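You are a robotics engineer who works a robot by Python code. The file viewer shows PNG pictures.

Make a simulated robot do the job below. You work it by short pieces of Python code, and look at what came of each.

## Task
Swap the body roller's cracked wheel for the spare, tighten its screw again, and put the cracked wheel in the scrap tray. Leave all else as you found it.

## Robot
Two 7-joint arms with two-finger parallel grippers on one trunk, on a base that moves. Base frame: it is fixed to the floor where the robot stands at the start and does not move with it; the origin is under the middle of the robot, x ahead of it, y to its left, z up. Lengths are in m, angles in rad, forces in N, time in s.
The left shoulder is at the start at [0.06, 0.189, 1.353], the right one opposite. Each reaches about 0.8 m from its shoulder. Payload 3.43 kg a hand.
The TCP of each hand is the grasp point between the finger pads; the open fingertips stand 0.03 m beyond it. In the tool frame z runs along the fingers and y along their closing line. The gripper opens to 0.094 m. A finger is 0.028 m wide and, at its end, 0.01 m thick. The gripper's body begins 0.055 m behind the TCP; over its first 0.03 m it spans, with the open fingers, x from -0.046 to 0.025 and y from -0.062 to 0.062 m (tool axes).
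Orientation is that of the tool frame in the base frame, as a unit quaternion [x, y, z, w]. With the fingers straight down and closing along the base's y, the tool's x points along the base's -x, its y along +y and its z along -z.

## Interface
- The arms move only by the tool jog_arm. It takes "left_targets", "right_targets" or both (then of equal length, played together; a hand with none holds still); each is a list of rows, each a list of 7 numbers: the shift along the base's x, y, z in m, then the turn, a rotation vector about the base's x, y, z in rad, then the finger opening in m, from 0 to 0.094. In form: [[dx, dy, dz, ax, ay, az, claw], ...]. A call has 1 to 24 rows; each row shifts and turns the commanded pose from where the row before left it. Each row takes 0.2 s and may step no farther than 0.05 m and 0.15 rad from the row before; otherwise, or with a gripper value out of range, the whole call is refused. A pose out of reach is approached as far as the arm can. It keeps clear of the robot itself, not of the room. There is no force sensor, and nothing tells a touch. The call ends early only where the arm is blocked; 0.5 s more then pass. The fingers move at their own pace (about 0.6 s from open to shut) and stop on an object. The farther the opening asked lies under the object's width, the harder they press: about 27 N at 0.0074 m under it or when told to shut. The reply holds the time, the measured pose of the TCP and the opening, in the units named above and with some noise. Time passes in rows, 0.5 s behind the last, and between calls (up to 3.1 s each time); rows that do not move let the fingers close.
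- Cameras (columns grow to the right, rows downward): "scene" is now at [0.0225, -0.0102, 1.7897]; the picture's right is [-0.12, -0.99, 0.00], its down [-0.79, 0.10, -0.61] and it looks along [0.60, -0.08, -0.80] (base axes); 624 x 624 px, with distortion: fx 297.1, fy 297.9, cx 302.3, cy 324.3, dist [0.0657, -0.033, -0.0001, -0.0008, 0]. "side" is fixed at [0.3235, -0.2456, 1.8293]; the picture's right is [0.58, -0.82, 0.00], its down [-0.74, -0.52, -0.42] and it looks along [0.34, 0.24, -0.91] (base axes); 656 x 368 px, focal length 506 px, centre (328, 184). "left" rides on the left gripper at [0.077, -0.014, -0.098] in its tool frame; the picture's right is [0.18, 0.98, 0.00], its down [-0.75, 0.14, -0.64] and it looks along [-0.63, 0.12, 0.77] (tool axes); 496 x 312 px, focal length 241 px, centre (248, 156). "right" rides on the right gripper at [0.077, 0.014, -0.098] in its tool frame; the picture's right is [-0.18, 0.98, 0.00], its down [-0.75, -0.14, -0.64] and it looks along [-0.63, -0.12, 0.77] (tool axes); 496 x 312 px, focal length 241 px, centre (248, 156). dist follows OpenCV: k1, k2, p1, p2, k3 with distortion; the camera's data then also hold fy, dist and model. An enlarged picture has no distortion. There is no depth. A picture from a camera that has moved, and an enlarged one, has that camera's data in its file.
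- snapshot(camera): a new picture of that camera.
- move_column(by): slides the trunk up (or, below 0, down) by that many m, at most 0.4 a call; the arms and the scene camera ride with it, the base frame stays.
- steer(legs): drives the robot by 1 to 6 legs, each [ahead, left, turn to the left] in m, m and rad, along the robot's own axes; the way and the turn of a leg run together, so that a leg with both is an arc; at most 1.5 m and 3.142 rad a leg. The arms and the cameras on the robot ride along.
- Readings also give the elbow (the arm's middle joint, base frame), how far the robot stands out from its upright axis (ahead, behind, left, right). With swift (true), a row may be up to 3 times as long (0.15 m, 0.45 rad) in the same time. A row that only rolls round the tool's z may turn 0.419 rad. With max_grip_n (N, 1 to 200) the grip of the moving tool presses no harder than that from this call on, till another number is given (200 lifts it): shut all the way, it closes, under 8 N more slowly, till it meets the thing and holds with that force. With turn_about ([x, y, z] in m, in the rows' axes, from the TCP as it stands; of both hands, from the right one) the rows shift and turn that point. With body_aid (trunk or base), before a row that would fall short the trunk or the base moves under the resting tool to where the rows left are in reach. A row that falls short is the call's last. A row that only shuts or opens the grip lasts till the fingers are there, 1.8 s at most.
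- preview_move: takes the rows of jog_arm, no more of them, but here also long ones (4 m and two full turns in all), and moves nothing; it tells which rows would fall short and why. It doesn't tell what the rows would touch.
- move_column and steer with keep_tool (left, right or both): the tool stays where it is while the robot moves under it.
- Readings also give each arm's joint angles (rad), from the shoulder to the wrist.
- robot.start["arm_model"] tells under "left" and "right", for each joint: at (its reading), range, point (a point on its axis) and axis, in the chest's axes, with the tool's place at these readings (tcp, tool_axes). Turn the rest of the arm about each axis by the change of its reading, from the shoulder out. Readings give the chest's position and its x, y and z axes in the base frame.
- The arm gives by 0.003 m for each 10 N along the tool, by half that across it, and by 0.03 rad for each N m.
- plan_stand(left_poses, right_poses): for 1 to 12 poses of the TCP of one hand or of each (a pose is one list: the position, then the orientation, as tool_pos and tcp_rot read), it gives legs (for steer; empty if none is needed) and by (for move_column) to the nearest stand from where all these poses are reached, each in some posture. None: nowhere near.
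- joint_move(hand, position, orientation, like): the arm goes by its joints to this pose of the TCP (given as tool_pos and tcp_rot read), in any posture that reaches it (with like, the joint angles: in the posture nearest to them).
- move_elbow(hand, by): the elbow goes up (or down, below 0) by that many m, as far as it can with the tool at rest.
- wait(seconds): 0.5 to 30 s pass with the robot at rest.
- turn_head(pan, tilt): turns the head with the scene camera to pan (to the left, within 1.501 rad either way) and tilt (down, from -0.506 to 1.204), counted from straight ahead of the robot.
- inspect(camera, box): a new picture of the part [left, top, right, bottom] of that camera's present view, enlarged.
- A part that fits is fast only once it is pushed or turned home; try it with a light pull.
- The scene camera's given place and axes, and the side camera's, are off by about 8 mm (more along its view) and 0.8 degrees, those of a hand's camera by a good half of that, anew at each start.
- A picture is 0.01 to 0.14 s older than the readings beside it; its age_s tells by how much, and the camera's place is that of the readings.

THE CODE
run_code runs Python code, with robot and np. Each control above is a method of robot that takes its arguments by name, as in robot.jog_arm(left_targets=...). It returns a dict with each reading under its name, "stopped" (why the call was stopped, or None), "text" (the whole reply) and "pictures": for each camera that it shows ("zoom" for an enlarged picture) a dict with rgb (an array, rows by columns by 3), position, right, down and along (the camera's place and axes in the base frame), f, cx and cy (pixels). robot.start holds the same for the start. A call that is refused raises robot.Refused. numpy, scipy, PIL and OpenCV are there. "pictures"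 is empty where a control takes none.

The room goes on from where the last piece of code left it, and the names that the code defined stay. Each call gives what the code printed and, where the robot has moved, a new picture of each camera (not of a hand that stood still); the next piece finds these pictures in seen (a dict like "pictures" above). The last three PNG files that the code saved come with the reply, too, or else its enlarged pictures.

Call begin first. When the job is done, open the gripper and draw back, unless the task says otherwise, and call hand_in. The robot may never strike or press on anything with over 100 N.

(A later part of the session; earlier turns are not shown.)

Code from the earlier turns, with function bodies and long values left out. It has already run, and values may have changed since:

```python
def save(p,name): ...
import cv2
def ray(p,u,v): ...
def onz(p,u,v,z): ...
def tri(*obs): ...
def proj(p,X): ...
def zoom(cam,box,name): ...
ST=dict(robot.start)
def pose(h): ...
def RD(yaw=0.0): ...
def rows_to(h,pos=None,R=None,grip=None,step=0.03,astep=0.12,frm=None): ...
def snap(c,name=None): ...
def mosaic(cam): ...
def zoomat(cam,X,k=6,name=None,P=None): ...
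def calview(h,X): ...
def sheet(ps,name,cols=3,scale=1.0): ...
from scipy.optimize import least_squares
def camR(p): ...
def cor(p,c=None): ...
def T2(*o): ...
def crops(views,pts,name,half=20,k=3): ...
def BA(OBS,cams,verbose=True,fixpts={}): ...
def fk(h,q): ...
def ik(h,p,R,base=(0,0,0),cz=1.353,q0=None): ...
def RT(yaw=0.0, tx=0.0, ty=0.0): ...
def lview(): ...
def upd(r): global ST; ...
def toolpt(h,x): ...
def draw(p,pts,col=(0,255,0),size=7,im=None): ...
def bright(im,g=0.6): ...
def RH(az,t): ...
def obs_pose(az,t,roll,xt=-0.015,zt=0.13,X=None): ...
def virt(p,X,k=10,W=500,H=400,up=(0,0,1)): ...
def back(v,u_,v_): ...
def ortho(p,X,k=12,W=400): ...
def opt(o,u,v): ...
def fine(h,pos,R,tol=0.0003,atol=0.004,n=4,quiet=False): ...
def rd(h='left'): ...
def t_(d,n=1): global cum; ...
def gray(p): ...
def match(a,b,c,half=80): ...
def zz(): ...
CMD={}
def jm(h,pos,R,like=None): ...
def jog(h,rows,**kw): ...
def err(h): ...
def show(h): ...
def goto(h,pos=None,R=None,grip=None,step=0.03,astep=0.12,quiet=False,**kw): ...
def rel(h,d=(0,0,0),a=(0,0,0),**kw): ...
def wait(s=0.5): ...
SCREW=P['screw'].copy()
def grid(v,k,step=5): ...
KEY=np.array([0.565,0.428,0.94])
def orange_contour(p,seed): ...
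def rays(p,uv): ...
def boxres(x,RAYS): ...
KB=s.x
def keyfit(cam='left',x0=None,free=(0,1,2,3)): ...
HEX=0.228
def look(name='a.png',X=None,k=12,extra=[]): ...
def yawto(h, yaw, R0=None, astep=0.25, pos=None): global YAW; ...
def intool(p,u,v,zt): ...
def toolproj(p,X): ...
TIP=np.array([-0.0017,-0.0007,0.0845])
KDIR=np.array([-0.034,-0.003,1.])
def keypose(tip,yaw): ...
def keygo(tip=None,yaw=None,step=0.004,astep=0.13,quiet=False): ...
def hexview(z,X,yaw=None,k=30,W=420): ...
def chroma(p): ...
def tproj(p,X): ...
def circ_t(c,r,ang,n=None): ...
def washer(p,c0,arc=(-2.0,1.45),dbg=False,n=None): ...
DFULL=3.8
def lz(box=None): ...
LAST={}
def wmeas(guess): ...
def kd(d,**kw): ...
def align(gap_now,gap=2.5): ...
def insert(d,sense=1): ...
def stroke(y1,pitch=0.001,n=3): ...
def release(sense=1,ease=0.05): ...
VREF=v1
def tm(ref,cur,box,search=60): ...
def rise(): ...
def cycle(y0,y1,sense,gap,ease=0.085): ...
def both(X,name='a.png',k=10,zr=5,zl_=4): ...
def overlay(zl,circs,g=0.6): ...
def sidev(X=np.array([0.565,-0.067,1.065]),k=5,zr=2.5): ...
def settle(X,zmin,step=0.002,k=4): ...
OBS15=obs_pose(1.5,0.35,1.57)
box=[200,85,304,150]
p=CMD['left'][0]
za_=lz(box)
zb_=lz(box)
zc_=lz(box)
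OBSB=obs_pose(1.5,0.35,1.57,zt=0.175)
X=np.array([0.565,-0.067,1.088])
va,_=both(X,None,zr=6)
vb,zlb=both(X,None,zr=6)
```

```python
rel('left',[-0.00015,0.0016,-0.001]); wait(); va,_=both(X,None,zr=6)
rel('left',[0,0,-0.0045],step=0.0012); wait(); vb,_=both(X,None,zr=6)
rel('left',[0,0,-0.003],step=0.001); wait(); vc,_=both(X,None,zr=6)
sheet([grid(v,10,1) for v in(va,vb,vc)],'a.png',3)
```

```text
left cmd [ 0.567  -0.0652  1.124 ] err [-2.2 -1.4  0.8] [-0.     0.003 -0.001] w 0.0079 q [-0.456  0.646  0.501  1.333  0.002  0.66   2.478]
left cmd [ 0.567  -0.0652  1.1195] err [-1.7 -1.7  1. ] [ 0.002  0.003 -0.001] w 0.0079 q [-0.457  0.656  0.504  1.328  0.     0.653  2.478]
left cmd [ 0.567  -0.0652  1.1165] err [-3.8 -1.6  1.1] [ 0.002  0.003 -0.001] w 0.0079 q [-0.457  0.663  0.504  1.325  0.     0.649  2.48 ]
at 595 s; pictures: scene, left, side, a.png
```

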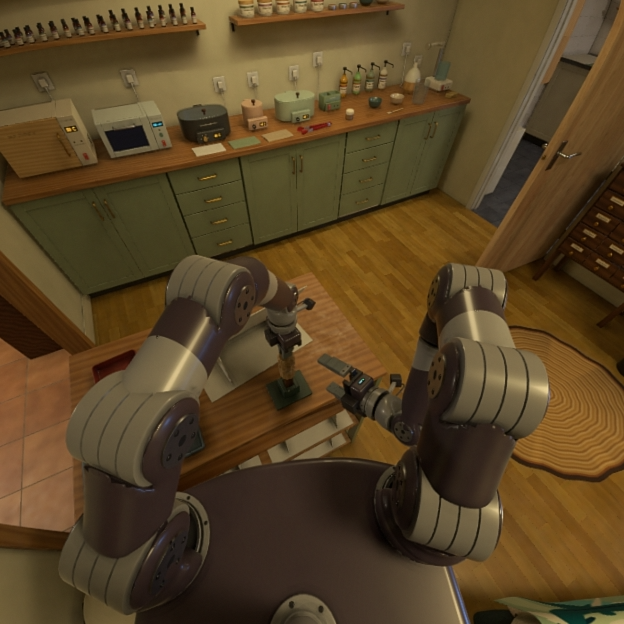

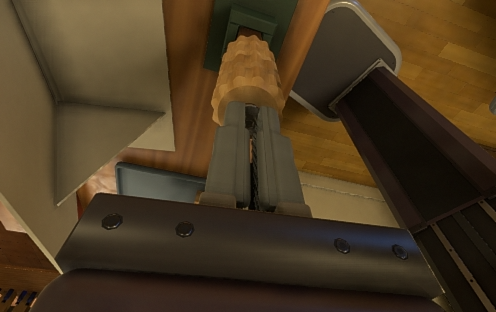

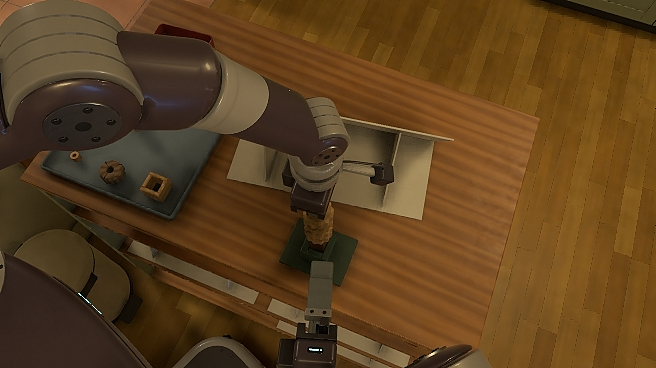

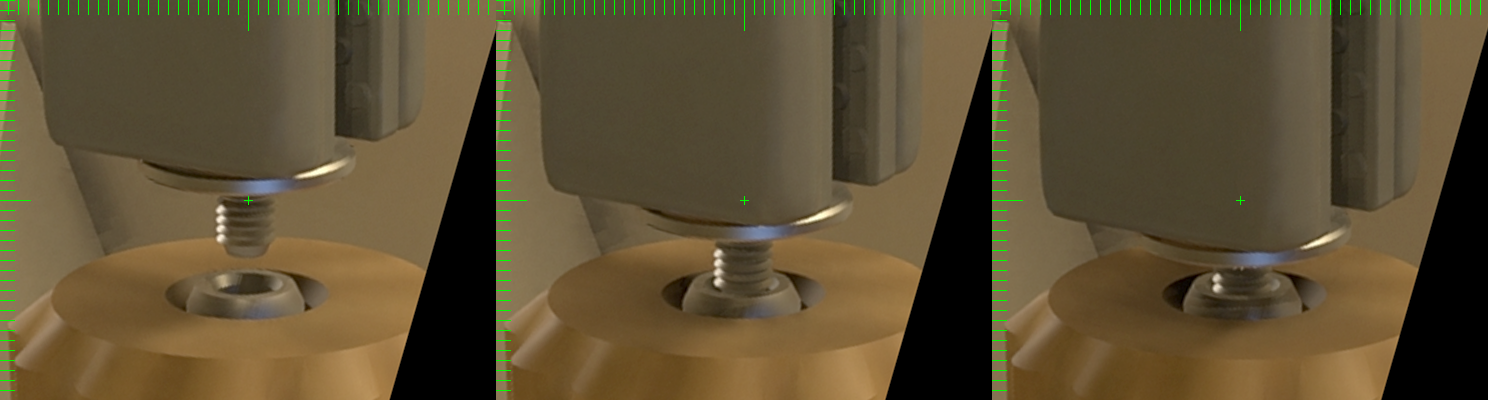

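```python
KEYCAL=(TIP.copy(),KDIR.copy())
TIP=np.array([0.0013,0,0.04]); KDIR=np.array([0,0,1.])
KS={'tip':CMD['left'][0]+CMD['left'][1].apply(TIP),'yaw':1.9}
kd([0,0,-0.001]); ims=[]
v,_=both(X,None,k=14,zr=6); ims.append(grid(v,14,1))
for y in (0.85,-0.2,-1.24,-2.29,-3.33):
    keygo(KS['tip']+[0,0,0.001*(y-KS['yaw'])/6.283],y,astep=0.1,quiet=True); e,a=err('left'); print(y,e,a,ST['left_gripper_width'])
    v,_=both(X,None,k=14,zr=6); ims.append(grid(v,14,1))
    if abs(a[2])>0.02: break
sheet(ims,'a.png',3)
```

```text
0.85 [-2.4 -0.9  2.2] [0.002 0.005 0.001] 0.0079
-0.2 [-2.5 -1.4  2.4] [ 0.002  0.004 -0.002] 0.0079
-1.24 [-1.9 -2.   3.2] [0.001 0.004 0.005] 0.0079
-2.29 [-1.  -2.   3.2] [ 0.002  0.001 -0.002] 0.0079
-3.33 [-2.3 -1.5  2.3] [0.002 0.004 0.002] 0.0079
at 609 s; pictures: scene, left, side, a.png
```

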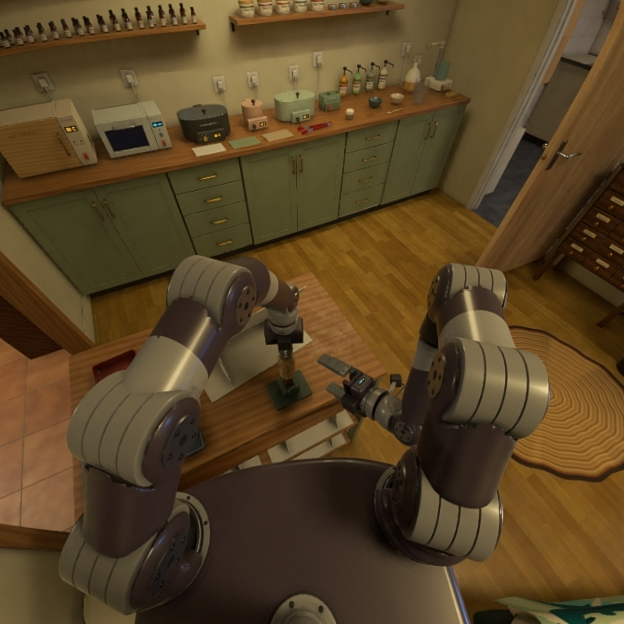

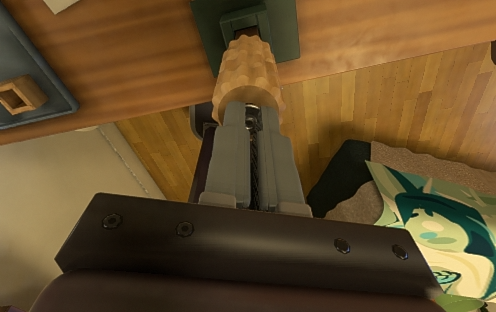

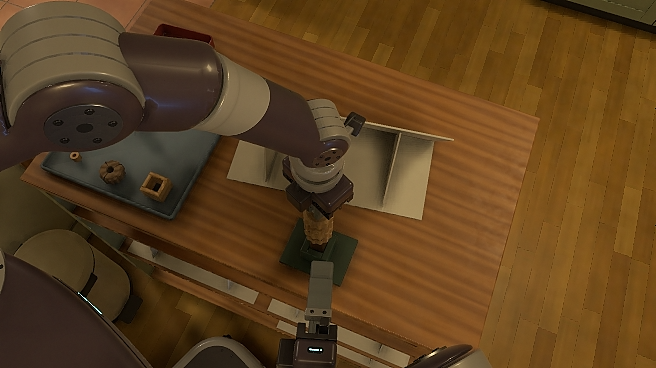

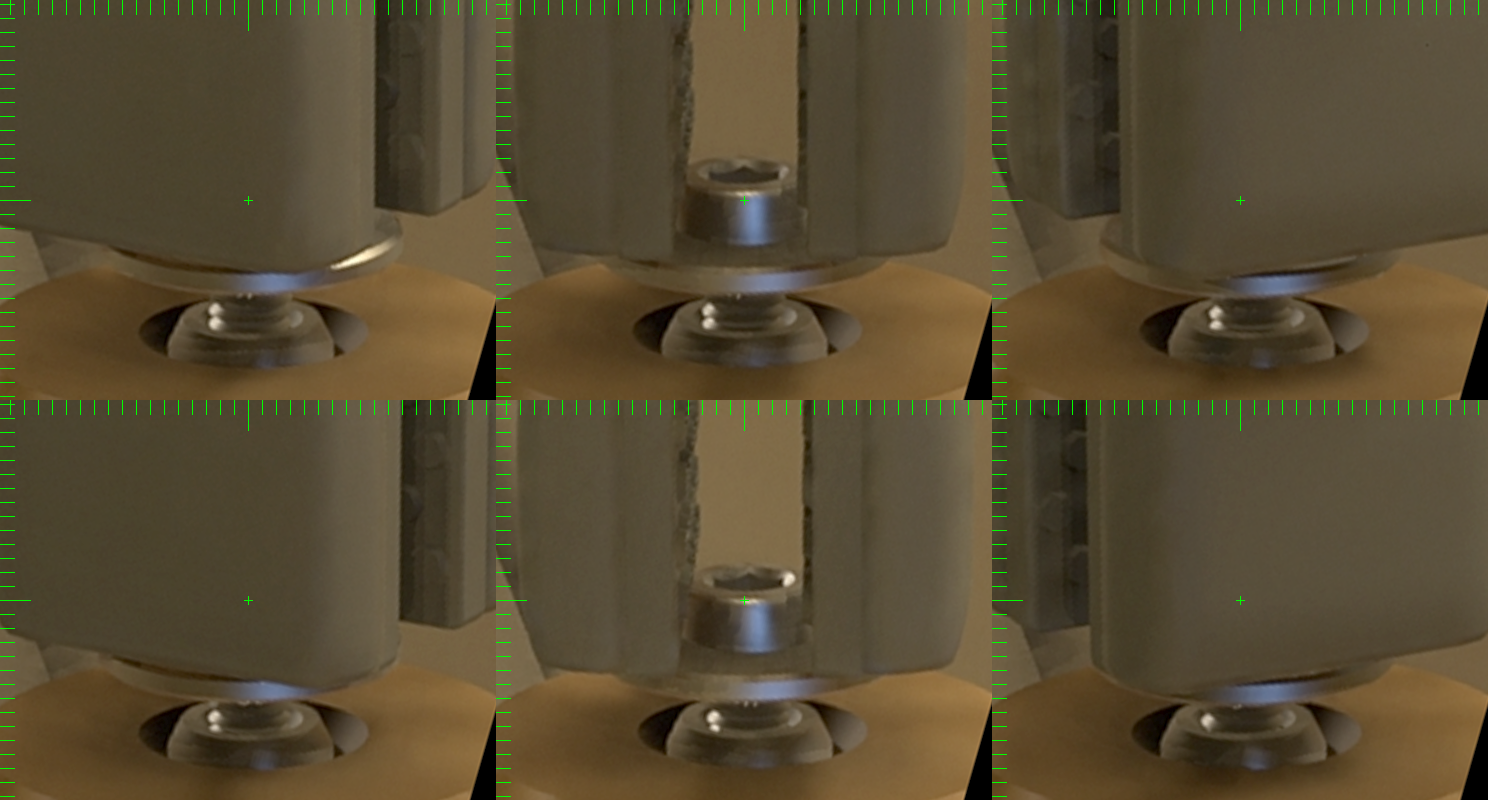

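```python
kd([0,0,0.0015]); jog('left',[[0,0,0,0,0,0,0.022]]); wait(); kd([0,0,0.012],step=0.003); kd([0,0,0.04],step=0.01)
keygo(yaw=0.24,quiet=True)
goto('right',*obs_pose(1.0,0.35,1.57,zt=0.16),quiet=True); goto('right',*OBS15,quiet=True); wait()
X=SCREW+[0,0,0.003]; VS=virt(zoomat('right',X,6),X,12,496,400)
goto('left',[0.47,0.08,1.19],RD(0.24),quiet=True); goto('left',[0.46,0.35,1.15],quiet=True)
KV2=[]
for pos,yaw in [([0.545,0.50,1.03],-1.34),([0.5643,0.4287,1.03],0.24)]:
    if yaw>0: jm('left',[0.555,0.46,1.04],RD(-0.5))
    goto('left',pos,RD(yaw),grip=0.094); wait(); KV2.append(zoomat('left',KEY-[0,0,0.01],2.5))
RAYS=[rays(p,orange_contour(p,proj(cor(p),[0.565,0.428,0.95]))[::4]) for p in KV2]
s=least_squares(lambda x:np.r_[boxres(np.r_[x,KB[6:]],RAYS),x[4:6]*20],KB[:6],loss='soft_l1',f_scale=0.3,x_scale=[1,1,1,30,30,30]); print(s.x,KB[:6],np.median(np.abs(s.fun)))
sheet([grid(VS,12,1)]+[bright(p['rgb']) for p in KV2],'a.png',3)
```

```text
left cmd [0.545 0.5   1.03 ] err [-2.5 -0.8  1.4] [0.001 0.002 0.   ] w 0.0937 q [ 0.857  0.944  0.485  1.096  0.002  0.616 -2.075]
left cmd [0.5643 0.4287 1.03  ] err [0.2 0.  0.3] [ 0.    -0.002  0.007] w 0.0937 q [ 0.707  0.892  0.524  1.218  0.003  0.503 -0.342]
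[0.5648 0.4301 0.9528 0.2384 0.0416 0.0223] [0.5643 0.429  0.9513 0.2415 0.0295 0.0051] 0.18662340895071478
at 635 s; pictures: scene, right, left, side, a.png
```

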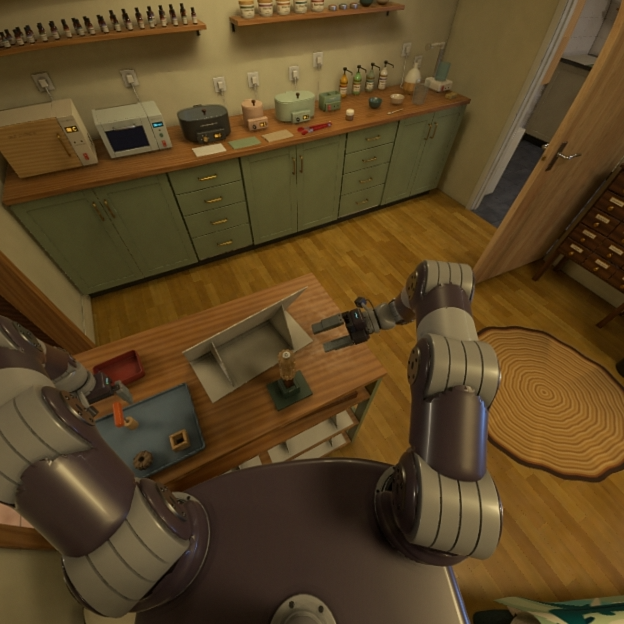

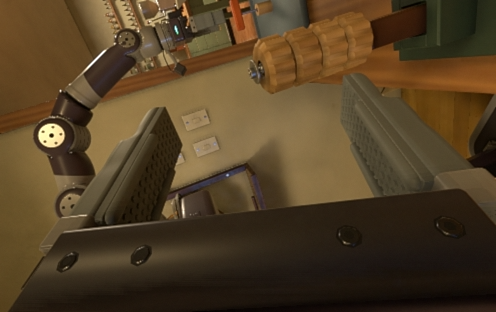

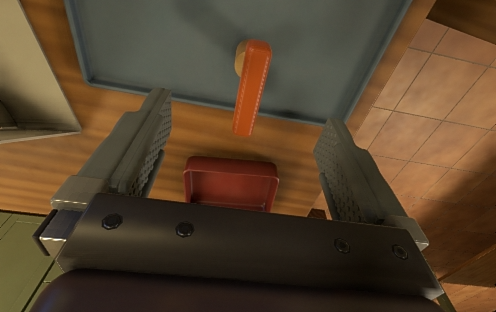

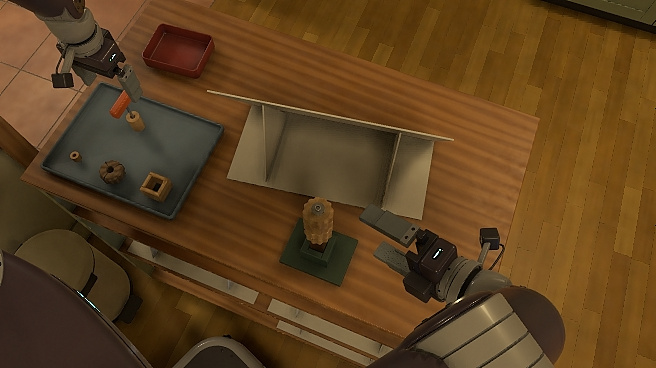

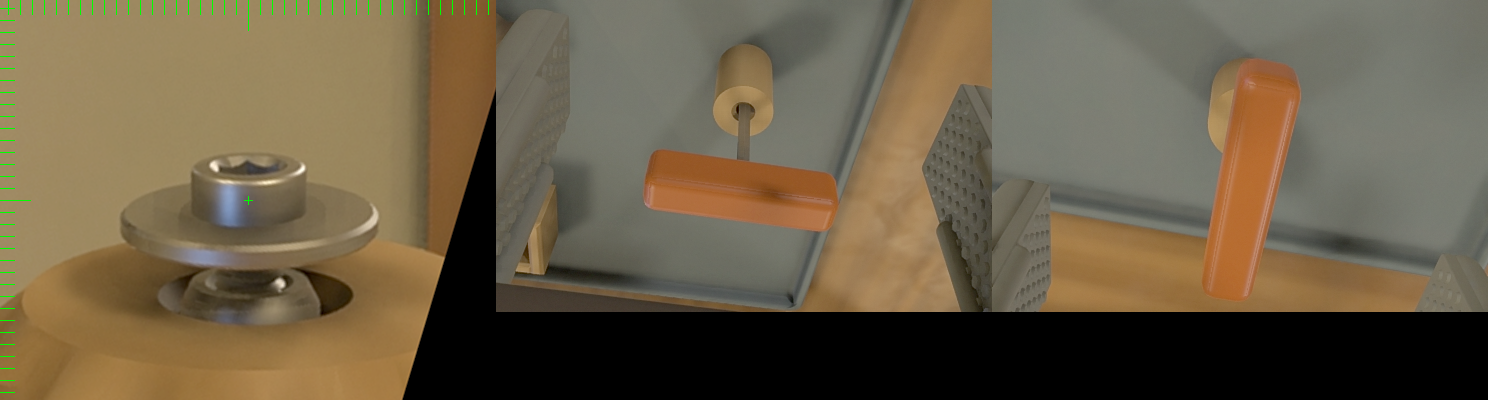

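```python
va=virt(zoomat('right',X,6),X,20,700,480)
goto('right',*obs_pose(1.0,0.35,1.57),quiet=True); goto('right',*obs_pose(0.5,0.35,1.57),quiet=True); wait()
vb=virt(zoomat('right',X,6),X,20,700,480)
goto('right',*obs_pose(1.0,0.35,1.57),quiet=True); goto('right',*OBS15,quiet=True); wait()
sheet([grid(va,20,1),grid(vb,20,1)],'a.png',2)
```

```text
at 642 s; pictures: scene, side, a.png
```

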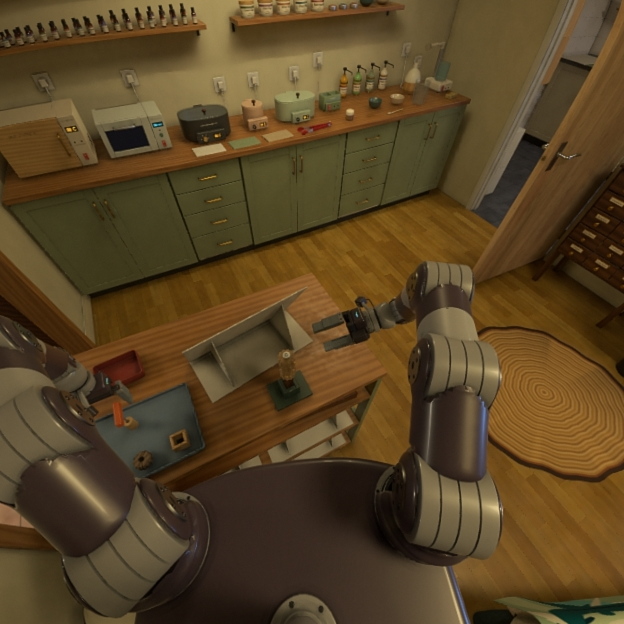

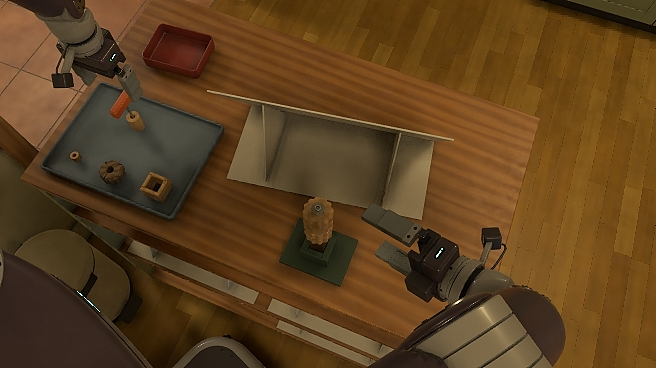

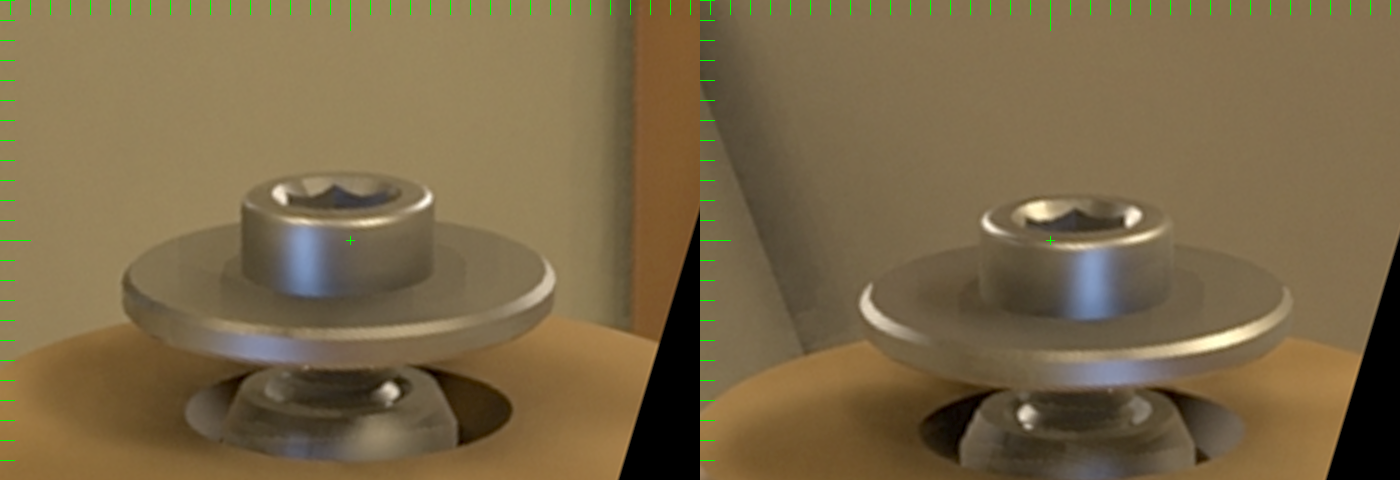

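```python
KG3=np.array([0.5648,0.4300,0.9395])
goto('left',KG3+[0,0,0.065],RD(0.24),grip=0.04,quiet=True); goto('left',KG3,step=0.008); wait()
k1=zoomat('left',toolpt('left',[0,0,0]),1.6)
jog('left',[[0,0,0,0,0,0,0.026]],max_grip_n=200); jog('left',[[0,0,0,0,0,0,0.0]],max_grip_n=200); wait(); show('left')
rel('left',[0,0,0.06],step=0.006); wait(); k2=lz([195,45,300,111]); s1=zoomat('side',KB[:3]-[0,0,0.01],6)
sheet([bright(k1['rgb']),bright(k2['rgb']),s1],'a.png',3)
```

```text
left cmd [0.5648 0.43   0.9395] err [-0.6  0.8 -0.6] [-0.001  0.006  0.004] w 0.0396 q [ 0.712  1.192  0.489  1.007  0.002  0.457 -0.347]
left cmd [0.5648 0.43   0.9395] err [-0.5 -1.9 -0.9] [-0.     0.002  0.003] w 0.0217 q [ 0.71   1.189  0.494  1.012  0.     0.447 -0.347]
left cmd [0.5648 0.43   0.9995] err [ 0.  -1.3  1. ] [-0.     0.002  0.003] w 0.0217 q [ 0.71   0.986  0.518  1.152  0.     0.485 -0.346]
at 652 s; pictures: scene, left, side, a.png
```

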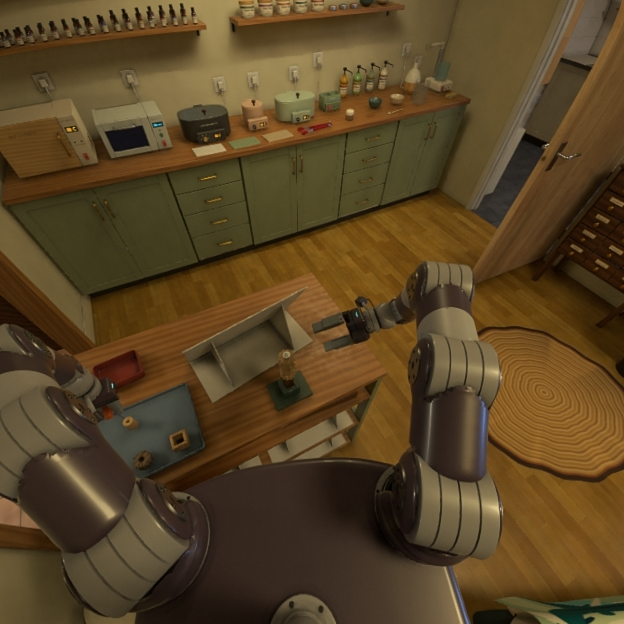

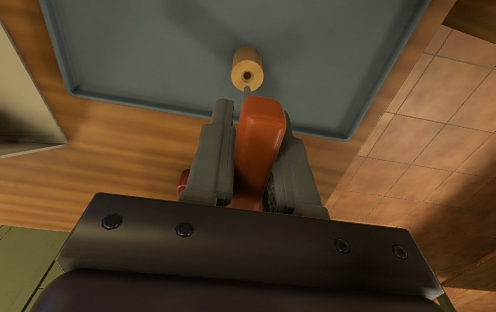

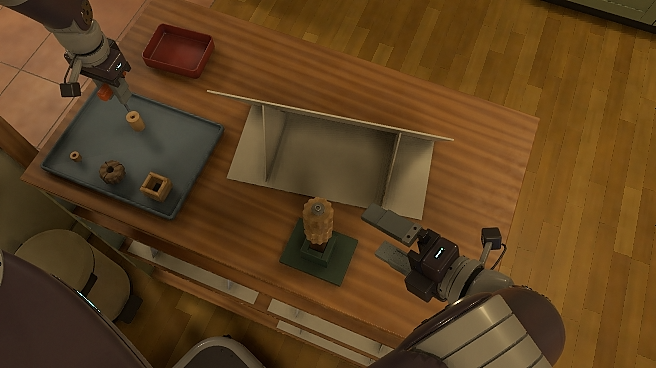

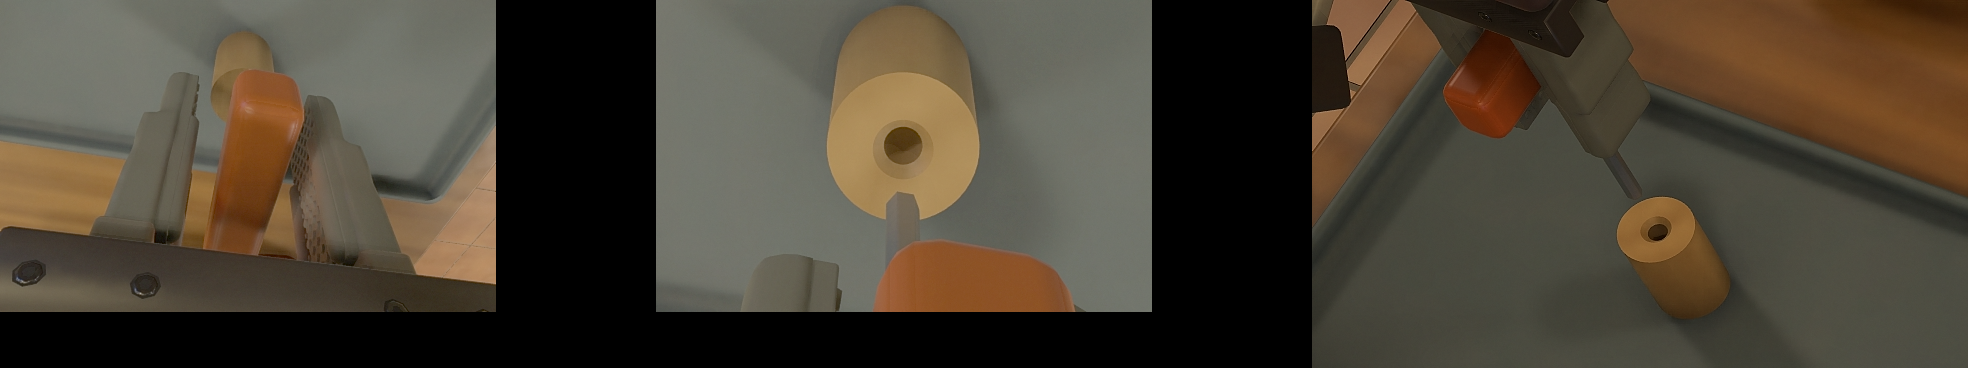

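```python
goto('left',[0.53,0.42,1.08],quiet=True); goto('left',[0.46,0.35,1.21],quiet=True); goto('left',[0.47,0.08,1.22],quiet=True); goto('left',[0.565,-0.067,1.22],quiet=True)
jm('left',[0.565,-0.067,1.205],RD(HEX)); goto('left',[0.565,-0.067,1.19],step=0.005); YAW=HEX
TV=[]
for y in (HEX-np.pi,HEX-np.pi/2,HEX,HEX+np.pi/2):
    yawto('left',y); wait(); show('left')
    X=SCREW+[0,0,0.03]
    z=zoomat('right',X,4); TV.append((y,virt(z,X,9,360,720),pose('left'),lz()))
sheet([grid(t[1],9,1) for t in TV],'a.png',4)
ims=[]
for t in TV:
    c,im=washer(t[3],[0,0,0.102],dbg=True,n=[0,0,1],arc=(-2.2,2.0)); print(np.round(c*1000,2)); ims.append(im)
sheet(ims[2:]+[hexview(TV[3][3],SCREW+[0,0,0.0043],0,k=24,W=312)],'b.png',3)
```

```text
left cmd [ 0.565 -0.067  1.19 ] err [ 0.5  0.3 -0.5] [0.004 0.002 0.007] w 0.0217 q [-0.457  0.513  0.438  1.374 -0.002  0.819  0.815]
left cmd [ 0.565 -0.067  1.19 ] err [-1.1  0.2  0.7] [0.002 0.    0.003] w 0.0217 q [-0.457  0.51   0.438  1.377 -0.002  0.815 -2.33 ]
left cmd [ 0.565 -0.067  1.19 ] err [ 0.3  0.2 -0.3] [ 0.003  0.    -0.003] w 0.0213 q [-0.459  0.51   0.438  1.377 -0.003  0.813 -0.763]
left cmd [ 0.565 -0.067  1.19 ] err [-0.4 -0.4  0.6] [ 0.002 -0.004 -0.004] w 0.0213 q [-0.459  0.508  0.44   1.379 -0.005  0.812  0.81 ]
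left cmd [ 0.565 -0.067  1.19 ] err [ 1.   1.  -0.4] [ 0.001  0.002 -0.003] w 0.0213 q [-0.457  0.515  0.436  1.374  0.     0.817  2.375]
[  0.71  -0.24 101.4 ]
[  0.72  -1.08 101.97]
[  0.81  -0.62 101.54]
[  0.29   0.26 101.97]
at 672 s; pictures: scene, left, side, a.png, b.png
```

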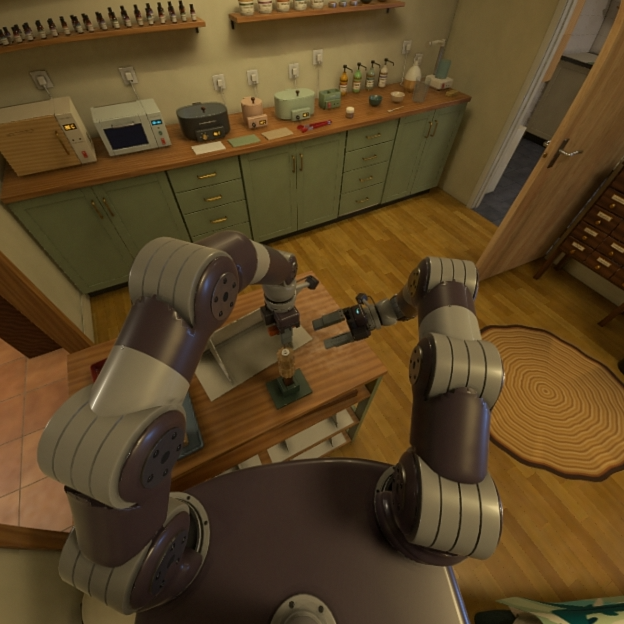

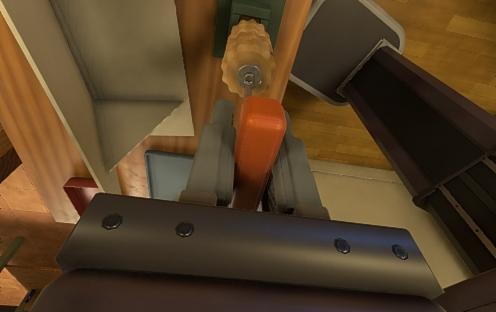

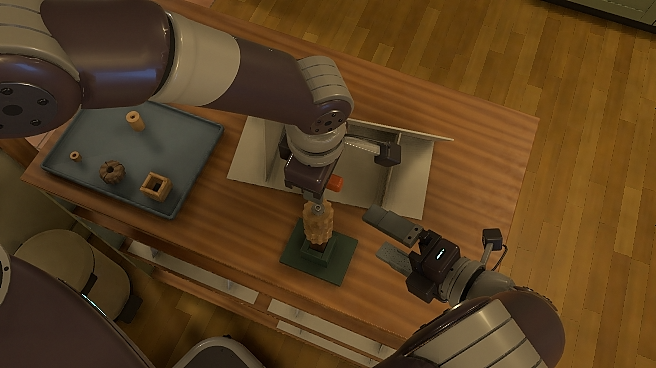

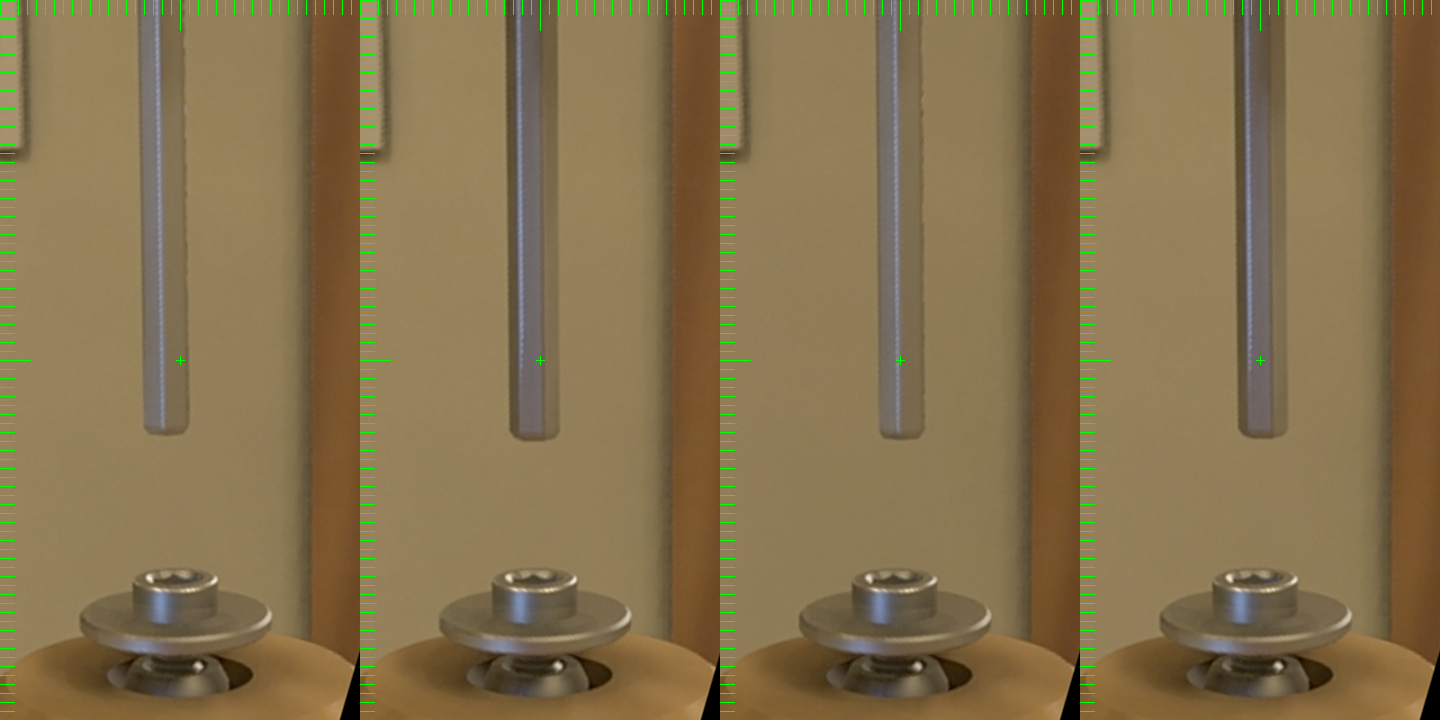

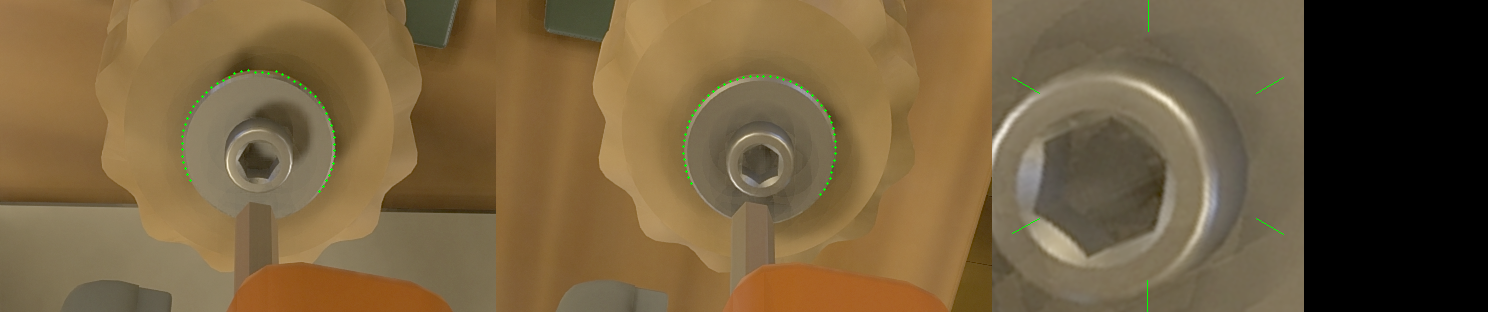

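```python
TIP=np.array([-0.0009,-0.0004,0.0844]); KDIR=np.array([0.002,-0.001,1.]); WREF=np.array([-0.0001,-0.00055,0.0816])
KS={'tip':CMD['left'][0]+CMD['left'][1].apply(TIP),'yaw':YAW}
XR=SCREW+[0,0,0.003]
VR2=virt(zoomat('right',XR,6),XR,12,560,460)
a,s1=tm(VREF,VR2,(180,238,312,296)); HB=(180+int(round(a[0])),238+int(round(a[1])),312+int(round(a[0])),296+int(round(a[1]))); WB=(8,290,120,410)
def rise():
    v=virt(zoomat('right',XR,6),XR,12,560,460)
    T=gray(VR2)[HB[1]:HB[3],HB[0]:HB[2]]; a,s1=tm(VR2,v,HB,70); b,s2=tm(VR2,v,WB,30); k=12*np.cos(0.27); h=4.18+(b[1]-a[1])/k
    print('  screw height',round(h,2),'roller up',round(-b[1]/k,2),'side',round(b[0]/12,2),round(s1,2),round(s2,2)); return v,h
def wmeas(guess):
    p=lz(); z=WREF[2]+(DFULL-guess)/1000
    c=washer(p,WREF+KDIR*(z-WREF[2]),arc=(-2.2,2.0)); d=DFULL-(c[2]-WREF[2])*1000
    off=c-(WREF+KDIR*(c[2]-WREF[2])); ow=CMD['left'][1].apply(off); ow[2]=0
    LAST['z']=p
    return ow,d
keygo([0.565,-0.067,KS['tip'][2]],1.414,quiet=True)
d=align(16.3); va,_=rise(); d=insert(d,-1); vb,_=rise()
im=grid(VR2,12,1); cv2.rectangle(im,HB[:2],HB[2:],(255,0,0),1); cv2.rectangle(im,WB[:2],WB[2:],(255,0,0),1)
sheet([im,grid(va,12,1),grid(vb,12,1)],'a.png',3,0.9)
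```

```text
hover off [-0.24 -0.16] depth -1.72
  screw height 4.17 roller up -0.01 side 0.03 0.99 0.99
  in: off [0.18 0.06] depth 3.32 (array([0.8, 0.4, 1.2]), array([0.002, 0.003, 0.004]))
  screw height 4.17 roller up 0.04 side -0.12 0.98 0.99
at 676 s; pictures: scene, left, side, a.png
```

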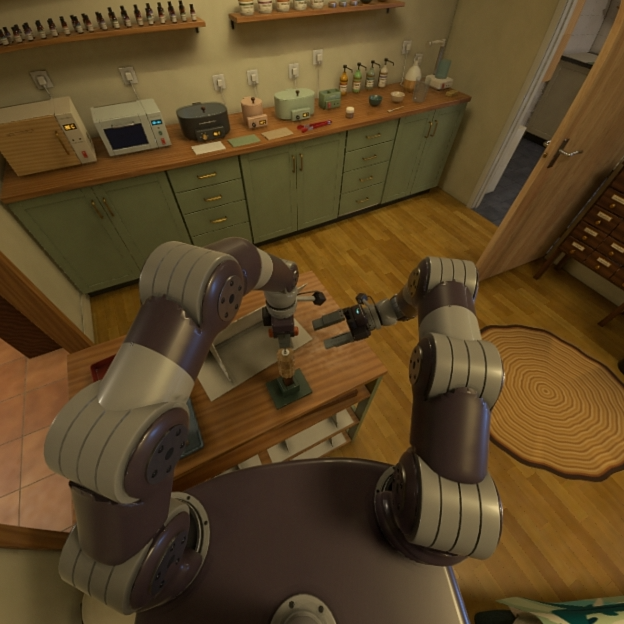

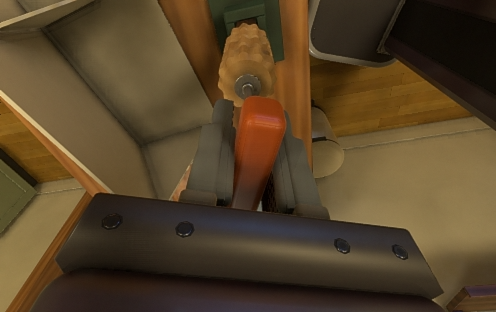

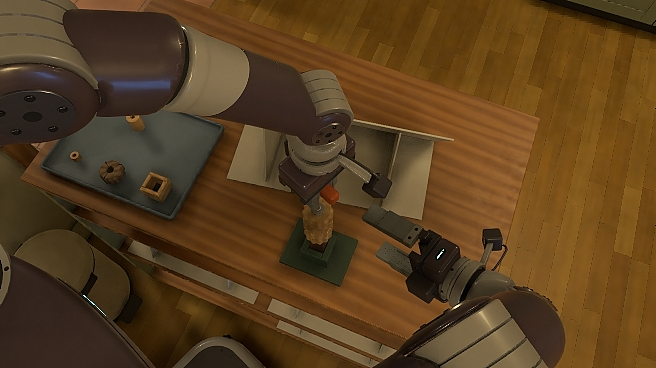

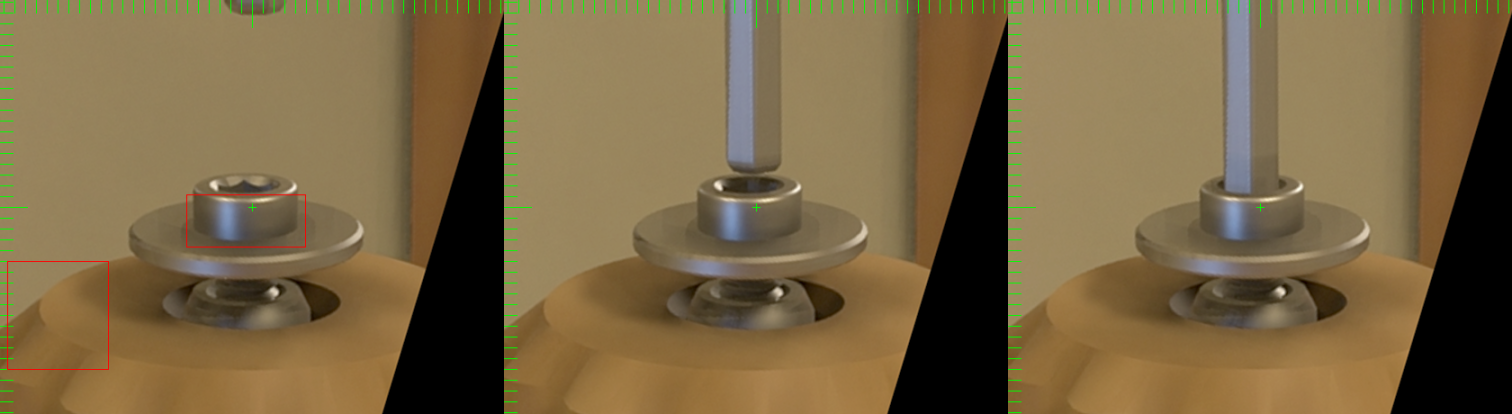

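```python
def stroke(y1,pitch=0.001,n=4):
    y0=KS['yaw']; log=[]; ok=True
    for i in range(1,n+1):
        y=y0+(y1-y0)*i/n
        keygo(KS['tip']+[0,0,pitch*(y-KS['yaw'])/2/np.pi],y,quiet=True); ow,d=wmeas(DFULL); e,a=err('left')
        log.append((round(y,2),round(d,1),e[2],a[2],ST['left_gripper_width']))
        if d<1.8 or abs(a[2])>0.022 or ST['left_gripper_width']>0.0222: ok=False; break
    print('  yaw,depth,ez,lag,w',log); return ok
def release(sense=1,ease=0.085):
    y=KS['yaw']; keygo(yaw=y-sense*ease,quiet=True); z0=KS['tip'][2]; d=DFULL; log=[]; res=None
    for i in range(8):
        kd([0,0,0.0015],step=0.0015); ow,d=wmeas(d-1); up=(KS['tip'][2]-z0)*1000; log.append(round(d,1))
        if d<-1: res=True; break
        if up>=4.4 and d>DFULL-up+3.3:
            keygo(yaw=KS['yaw']-sense*0.04,quiet=True); ow,d=wmeas(d); log.append(('eased',round(d,1)))
            if d>DFULL-0.6 and up>5.9: res=False; break
    print('  lift',log); return d<0 if res is None else res
YE=-3.02; YS=YE+0.085+5*np.pi/3
ok=stroke(YE,n=6); v,h=rise(); ims=[grid(v,12,1)]
ok=ok and release(-1)
if ok: kd([0,0,0.003])
for i in range(2):
    if not ok: break
    h0=h; ok=cycle(YS,YE,-1,5); v,h=rise(); ims.append(grid(v,12,1))
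    if abs(h0-h-0.83)>0.2: break
sheet(ims,'a.png',3,0.9)
```

```text
yaw,depth,ez,lag,w [(0.67, 3.3, 0.1, -0.002, 0.0213), (-0.06, 3.2, 0.4, 0.002, 0.0213), (-0.8, 3.3, 0.3, -0.001, 0.0213), (-1.54, 3.2, 0.5, -0.003, 0.0213), (-2.28, 2.7, -0.4, -0.003, 0.0213), (-3.02, 4.0, 1.9, 0.001, 0.0213)]
  screw height 3.46 roller up -0.19 side -0.22 0.97 0.99
  lift [2.8, 0.6, -0.8, -2.3]
  hover off [-0.6   0.72] depth -2.56
  hover off [-0.32 -0.3 ] depth -2.42
  in: off [-0.2   0.03] depth 3.46 (array([ 0.3, -0.1,  1.9]), array([ 0.003,  0.001, -0.006]))
  yaw,depth,ez,lag,w [(0.97, 3.4, 2.3, -0.004, 0.0213), (-0.36, 3.0, 2.3, -0.004, 0.0213), (-1.69, 3.3, 1.1, 0.0, 0.0213), (-3.02, 4.1, 2.7, -0.001, 0.0213)]
  screw height 2.51 roller up 0.08 side 0.49 0.98 0.97
  lift [3.7, 1.4, 0.0, -1.9]
  screw height 2.61 roller up 0.02 side -0.01 0.99 0.97
  hover off [-0.59  0.47] depth -2.57
  hover off [-0.35  0.3 ] depth -2.73
  in: off [-0.22  0.04] depth 3.45 (array([-0.5, -0. ,  3.6]), array([ 0.001,  0.002, -0.002]))
  yaw,depth,ez,lag,w [(0.97, 3.4, 2.1, 0.0, 0.0213), (-0.36, 3.3, 3.6, 0.002, 0.0213), (-1.69, 3.4, 2.6, 0.006, 0.0213), (-3.02, 4.0, 4.3, -0.002, 0.0213)]
  screw height 1.66 roller up 0.11 side 0.3 0.98 0.95
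  lift [3.6, 2.1, -0.1, -1.7]
  screw height 1.7 roller up 0.07 side -0.0 0.99 0.95
at 741 s; pictures: scene, left, side, a.png
```

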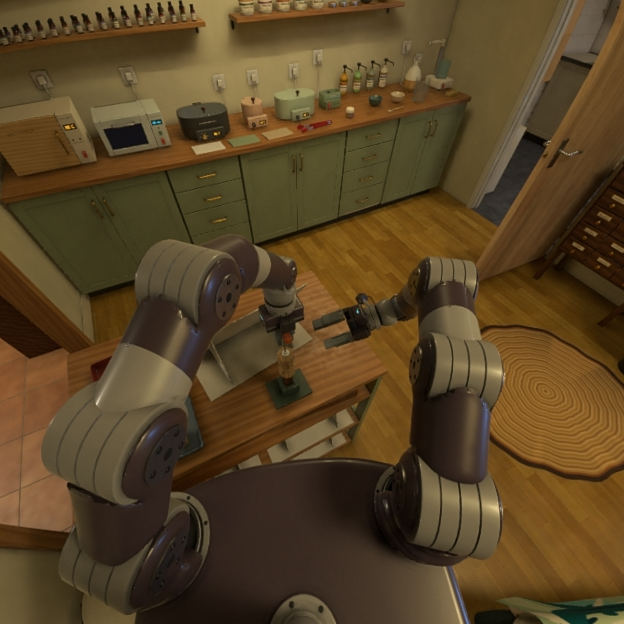

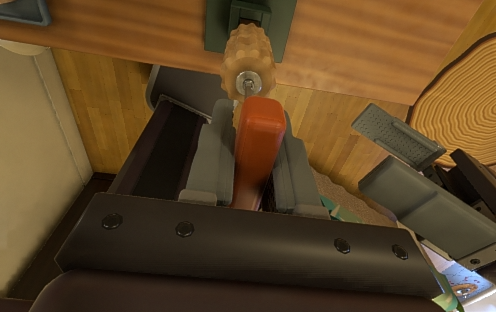

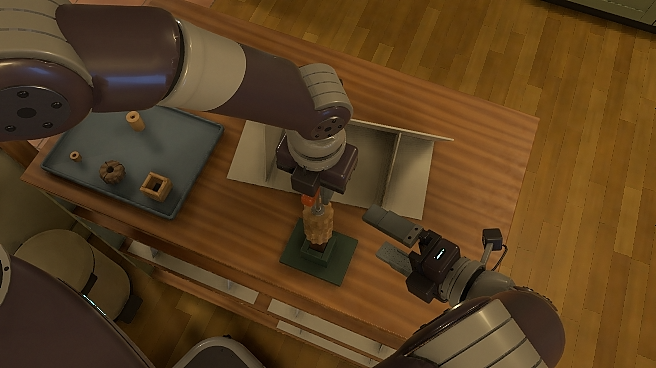

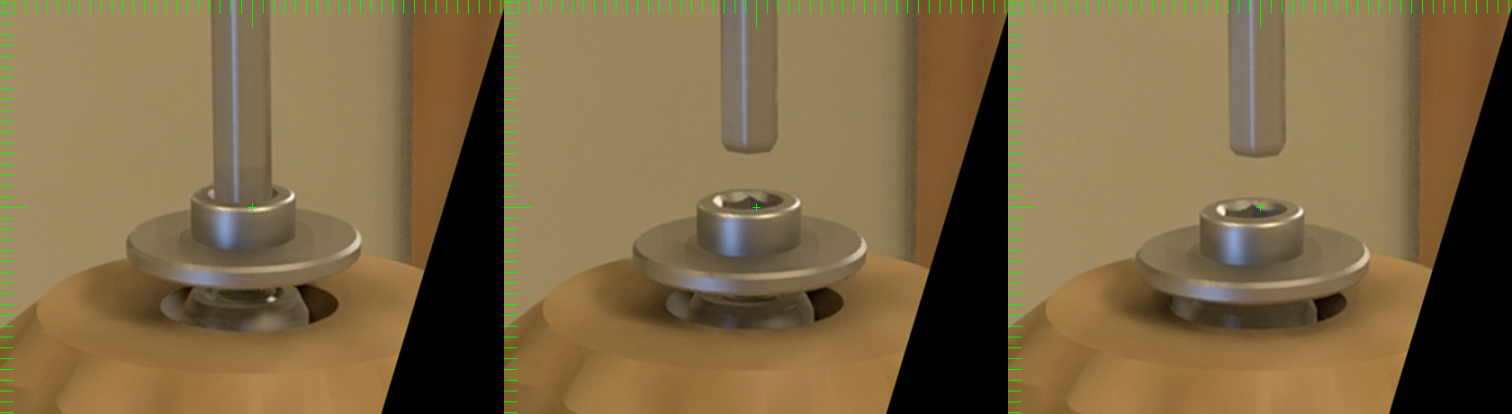

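```python
ok=cycle(YS,YE,-1,5); v,h=rise(); ims=[grid(v,12,1)]
if ok and h>0.7:
    ok=cycle(YS,YE+np.pi,-1,5); v,h=rise(); ims.append(grid(v,12,1))
print(KS)
sheet(ims,'a.png',3,0.9)
```

```text
hover off [-0.2  -0.17] depth -2.53
  in: off [-0.16 -0.02] depth 3.59 (array([ 0. , -0.7,  4.6]), array([0.003, 0.003, 0.   ]))
  yaw,depth,ez,lag,w [(0.97, 3.5, 5.5, 0.006, 0.0213), (-0.36, 3.2, 6.1, 0.01, 0.0213), (-1.69, 3.4, 5.9, 0.0, 0.0213), (-3.02, 4.1, 5.0, -0.001, 0.0213)]
  screw height 0.82 roller up -0.0 side 0.02 0.99 0.92
  lift [3.2, 2.1, 0.4, -0.4, -3.0]
  screw height 0.83 roller up 0.1 side 0.16 0.99 0.93
  hover off [-0.23 -0.69] depth -1.75
  hover off [-0.34  0.44] depth -2.15
  hover off [ 1.01 -0.21] depth -1.86
  hover off [-0.37  0.17] depth -2.04
  in: off [-0.16  0.01] depth 3.54 (array([-0.6, -1. ,  6. ]), array([ 0.004, -0.002, -0.003]))
  yaw,depth,ez,lag,w [(1.76, 3.3, 5.5, 0.002, 0.0213), (1.21, 3.4, 5.5, 0.009, 0.0213), (0.67, 3.3, 5.5, 0.004, 0.0213), (0.12, 3.5, 4.2, 0.008, 0.0213)]
  screw height 0.47 roller up 0.36 side 0.75 0.99 0.91
  lift [1.5, 0.3, -0.7, -1.9]
  screw height 0.47 roller up 0.09 side 0.32 0.99 0.9
{'tip': array([ 0.5652, -0.0668,  1.0858]), 'yaw': 0.20659265358979312}
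at 788 s; pictures: scene, left, side, a.png
```

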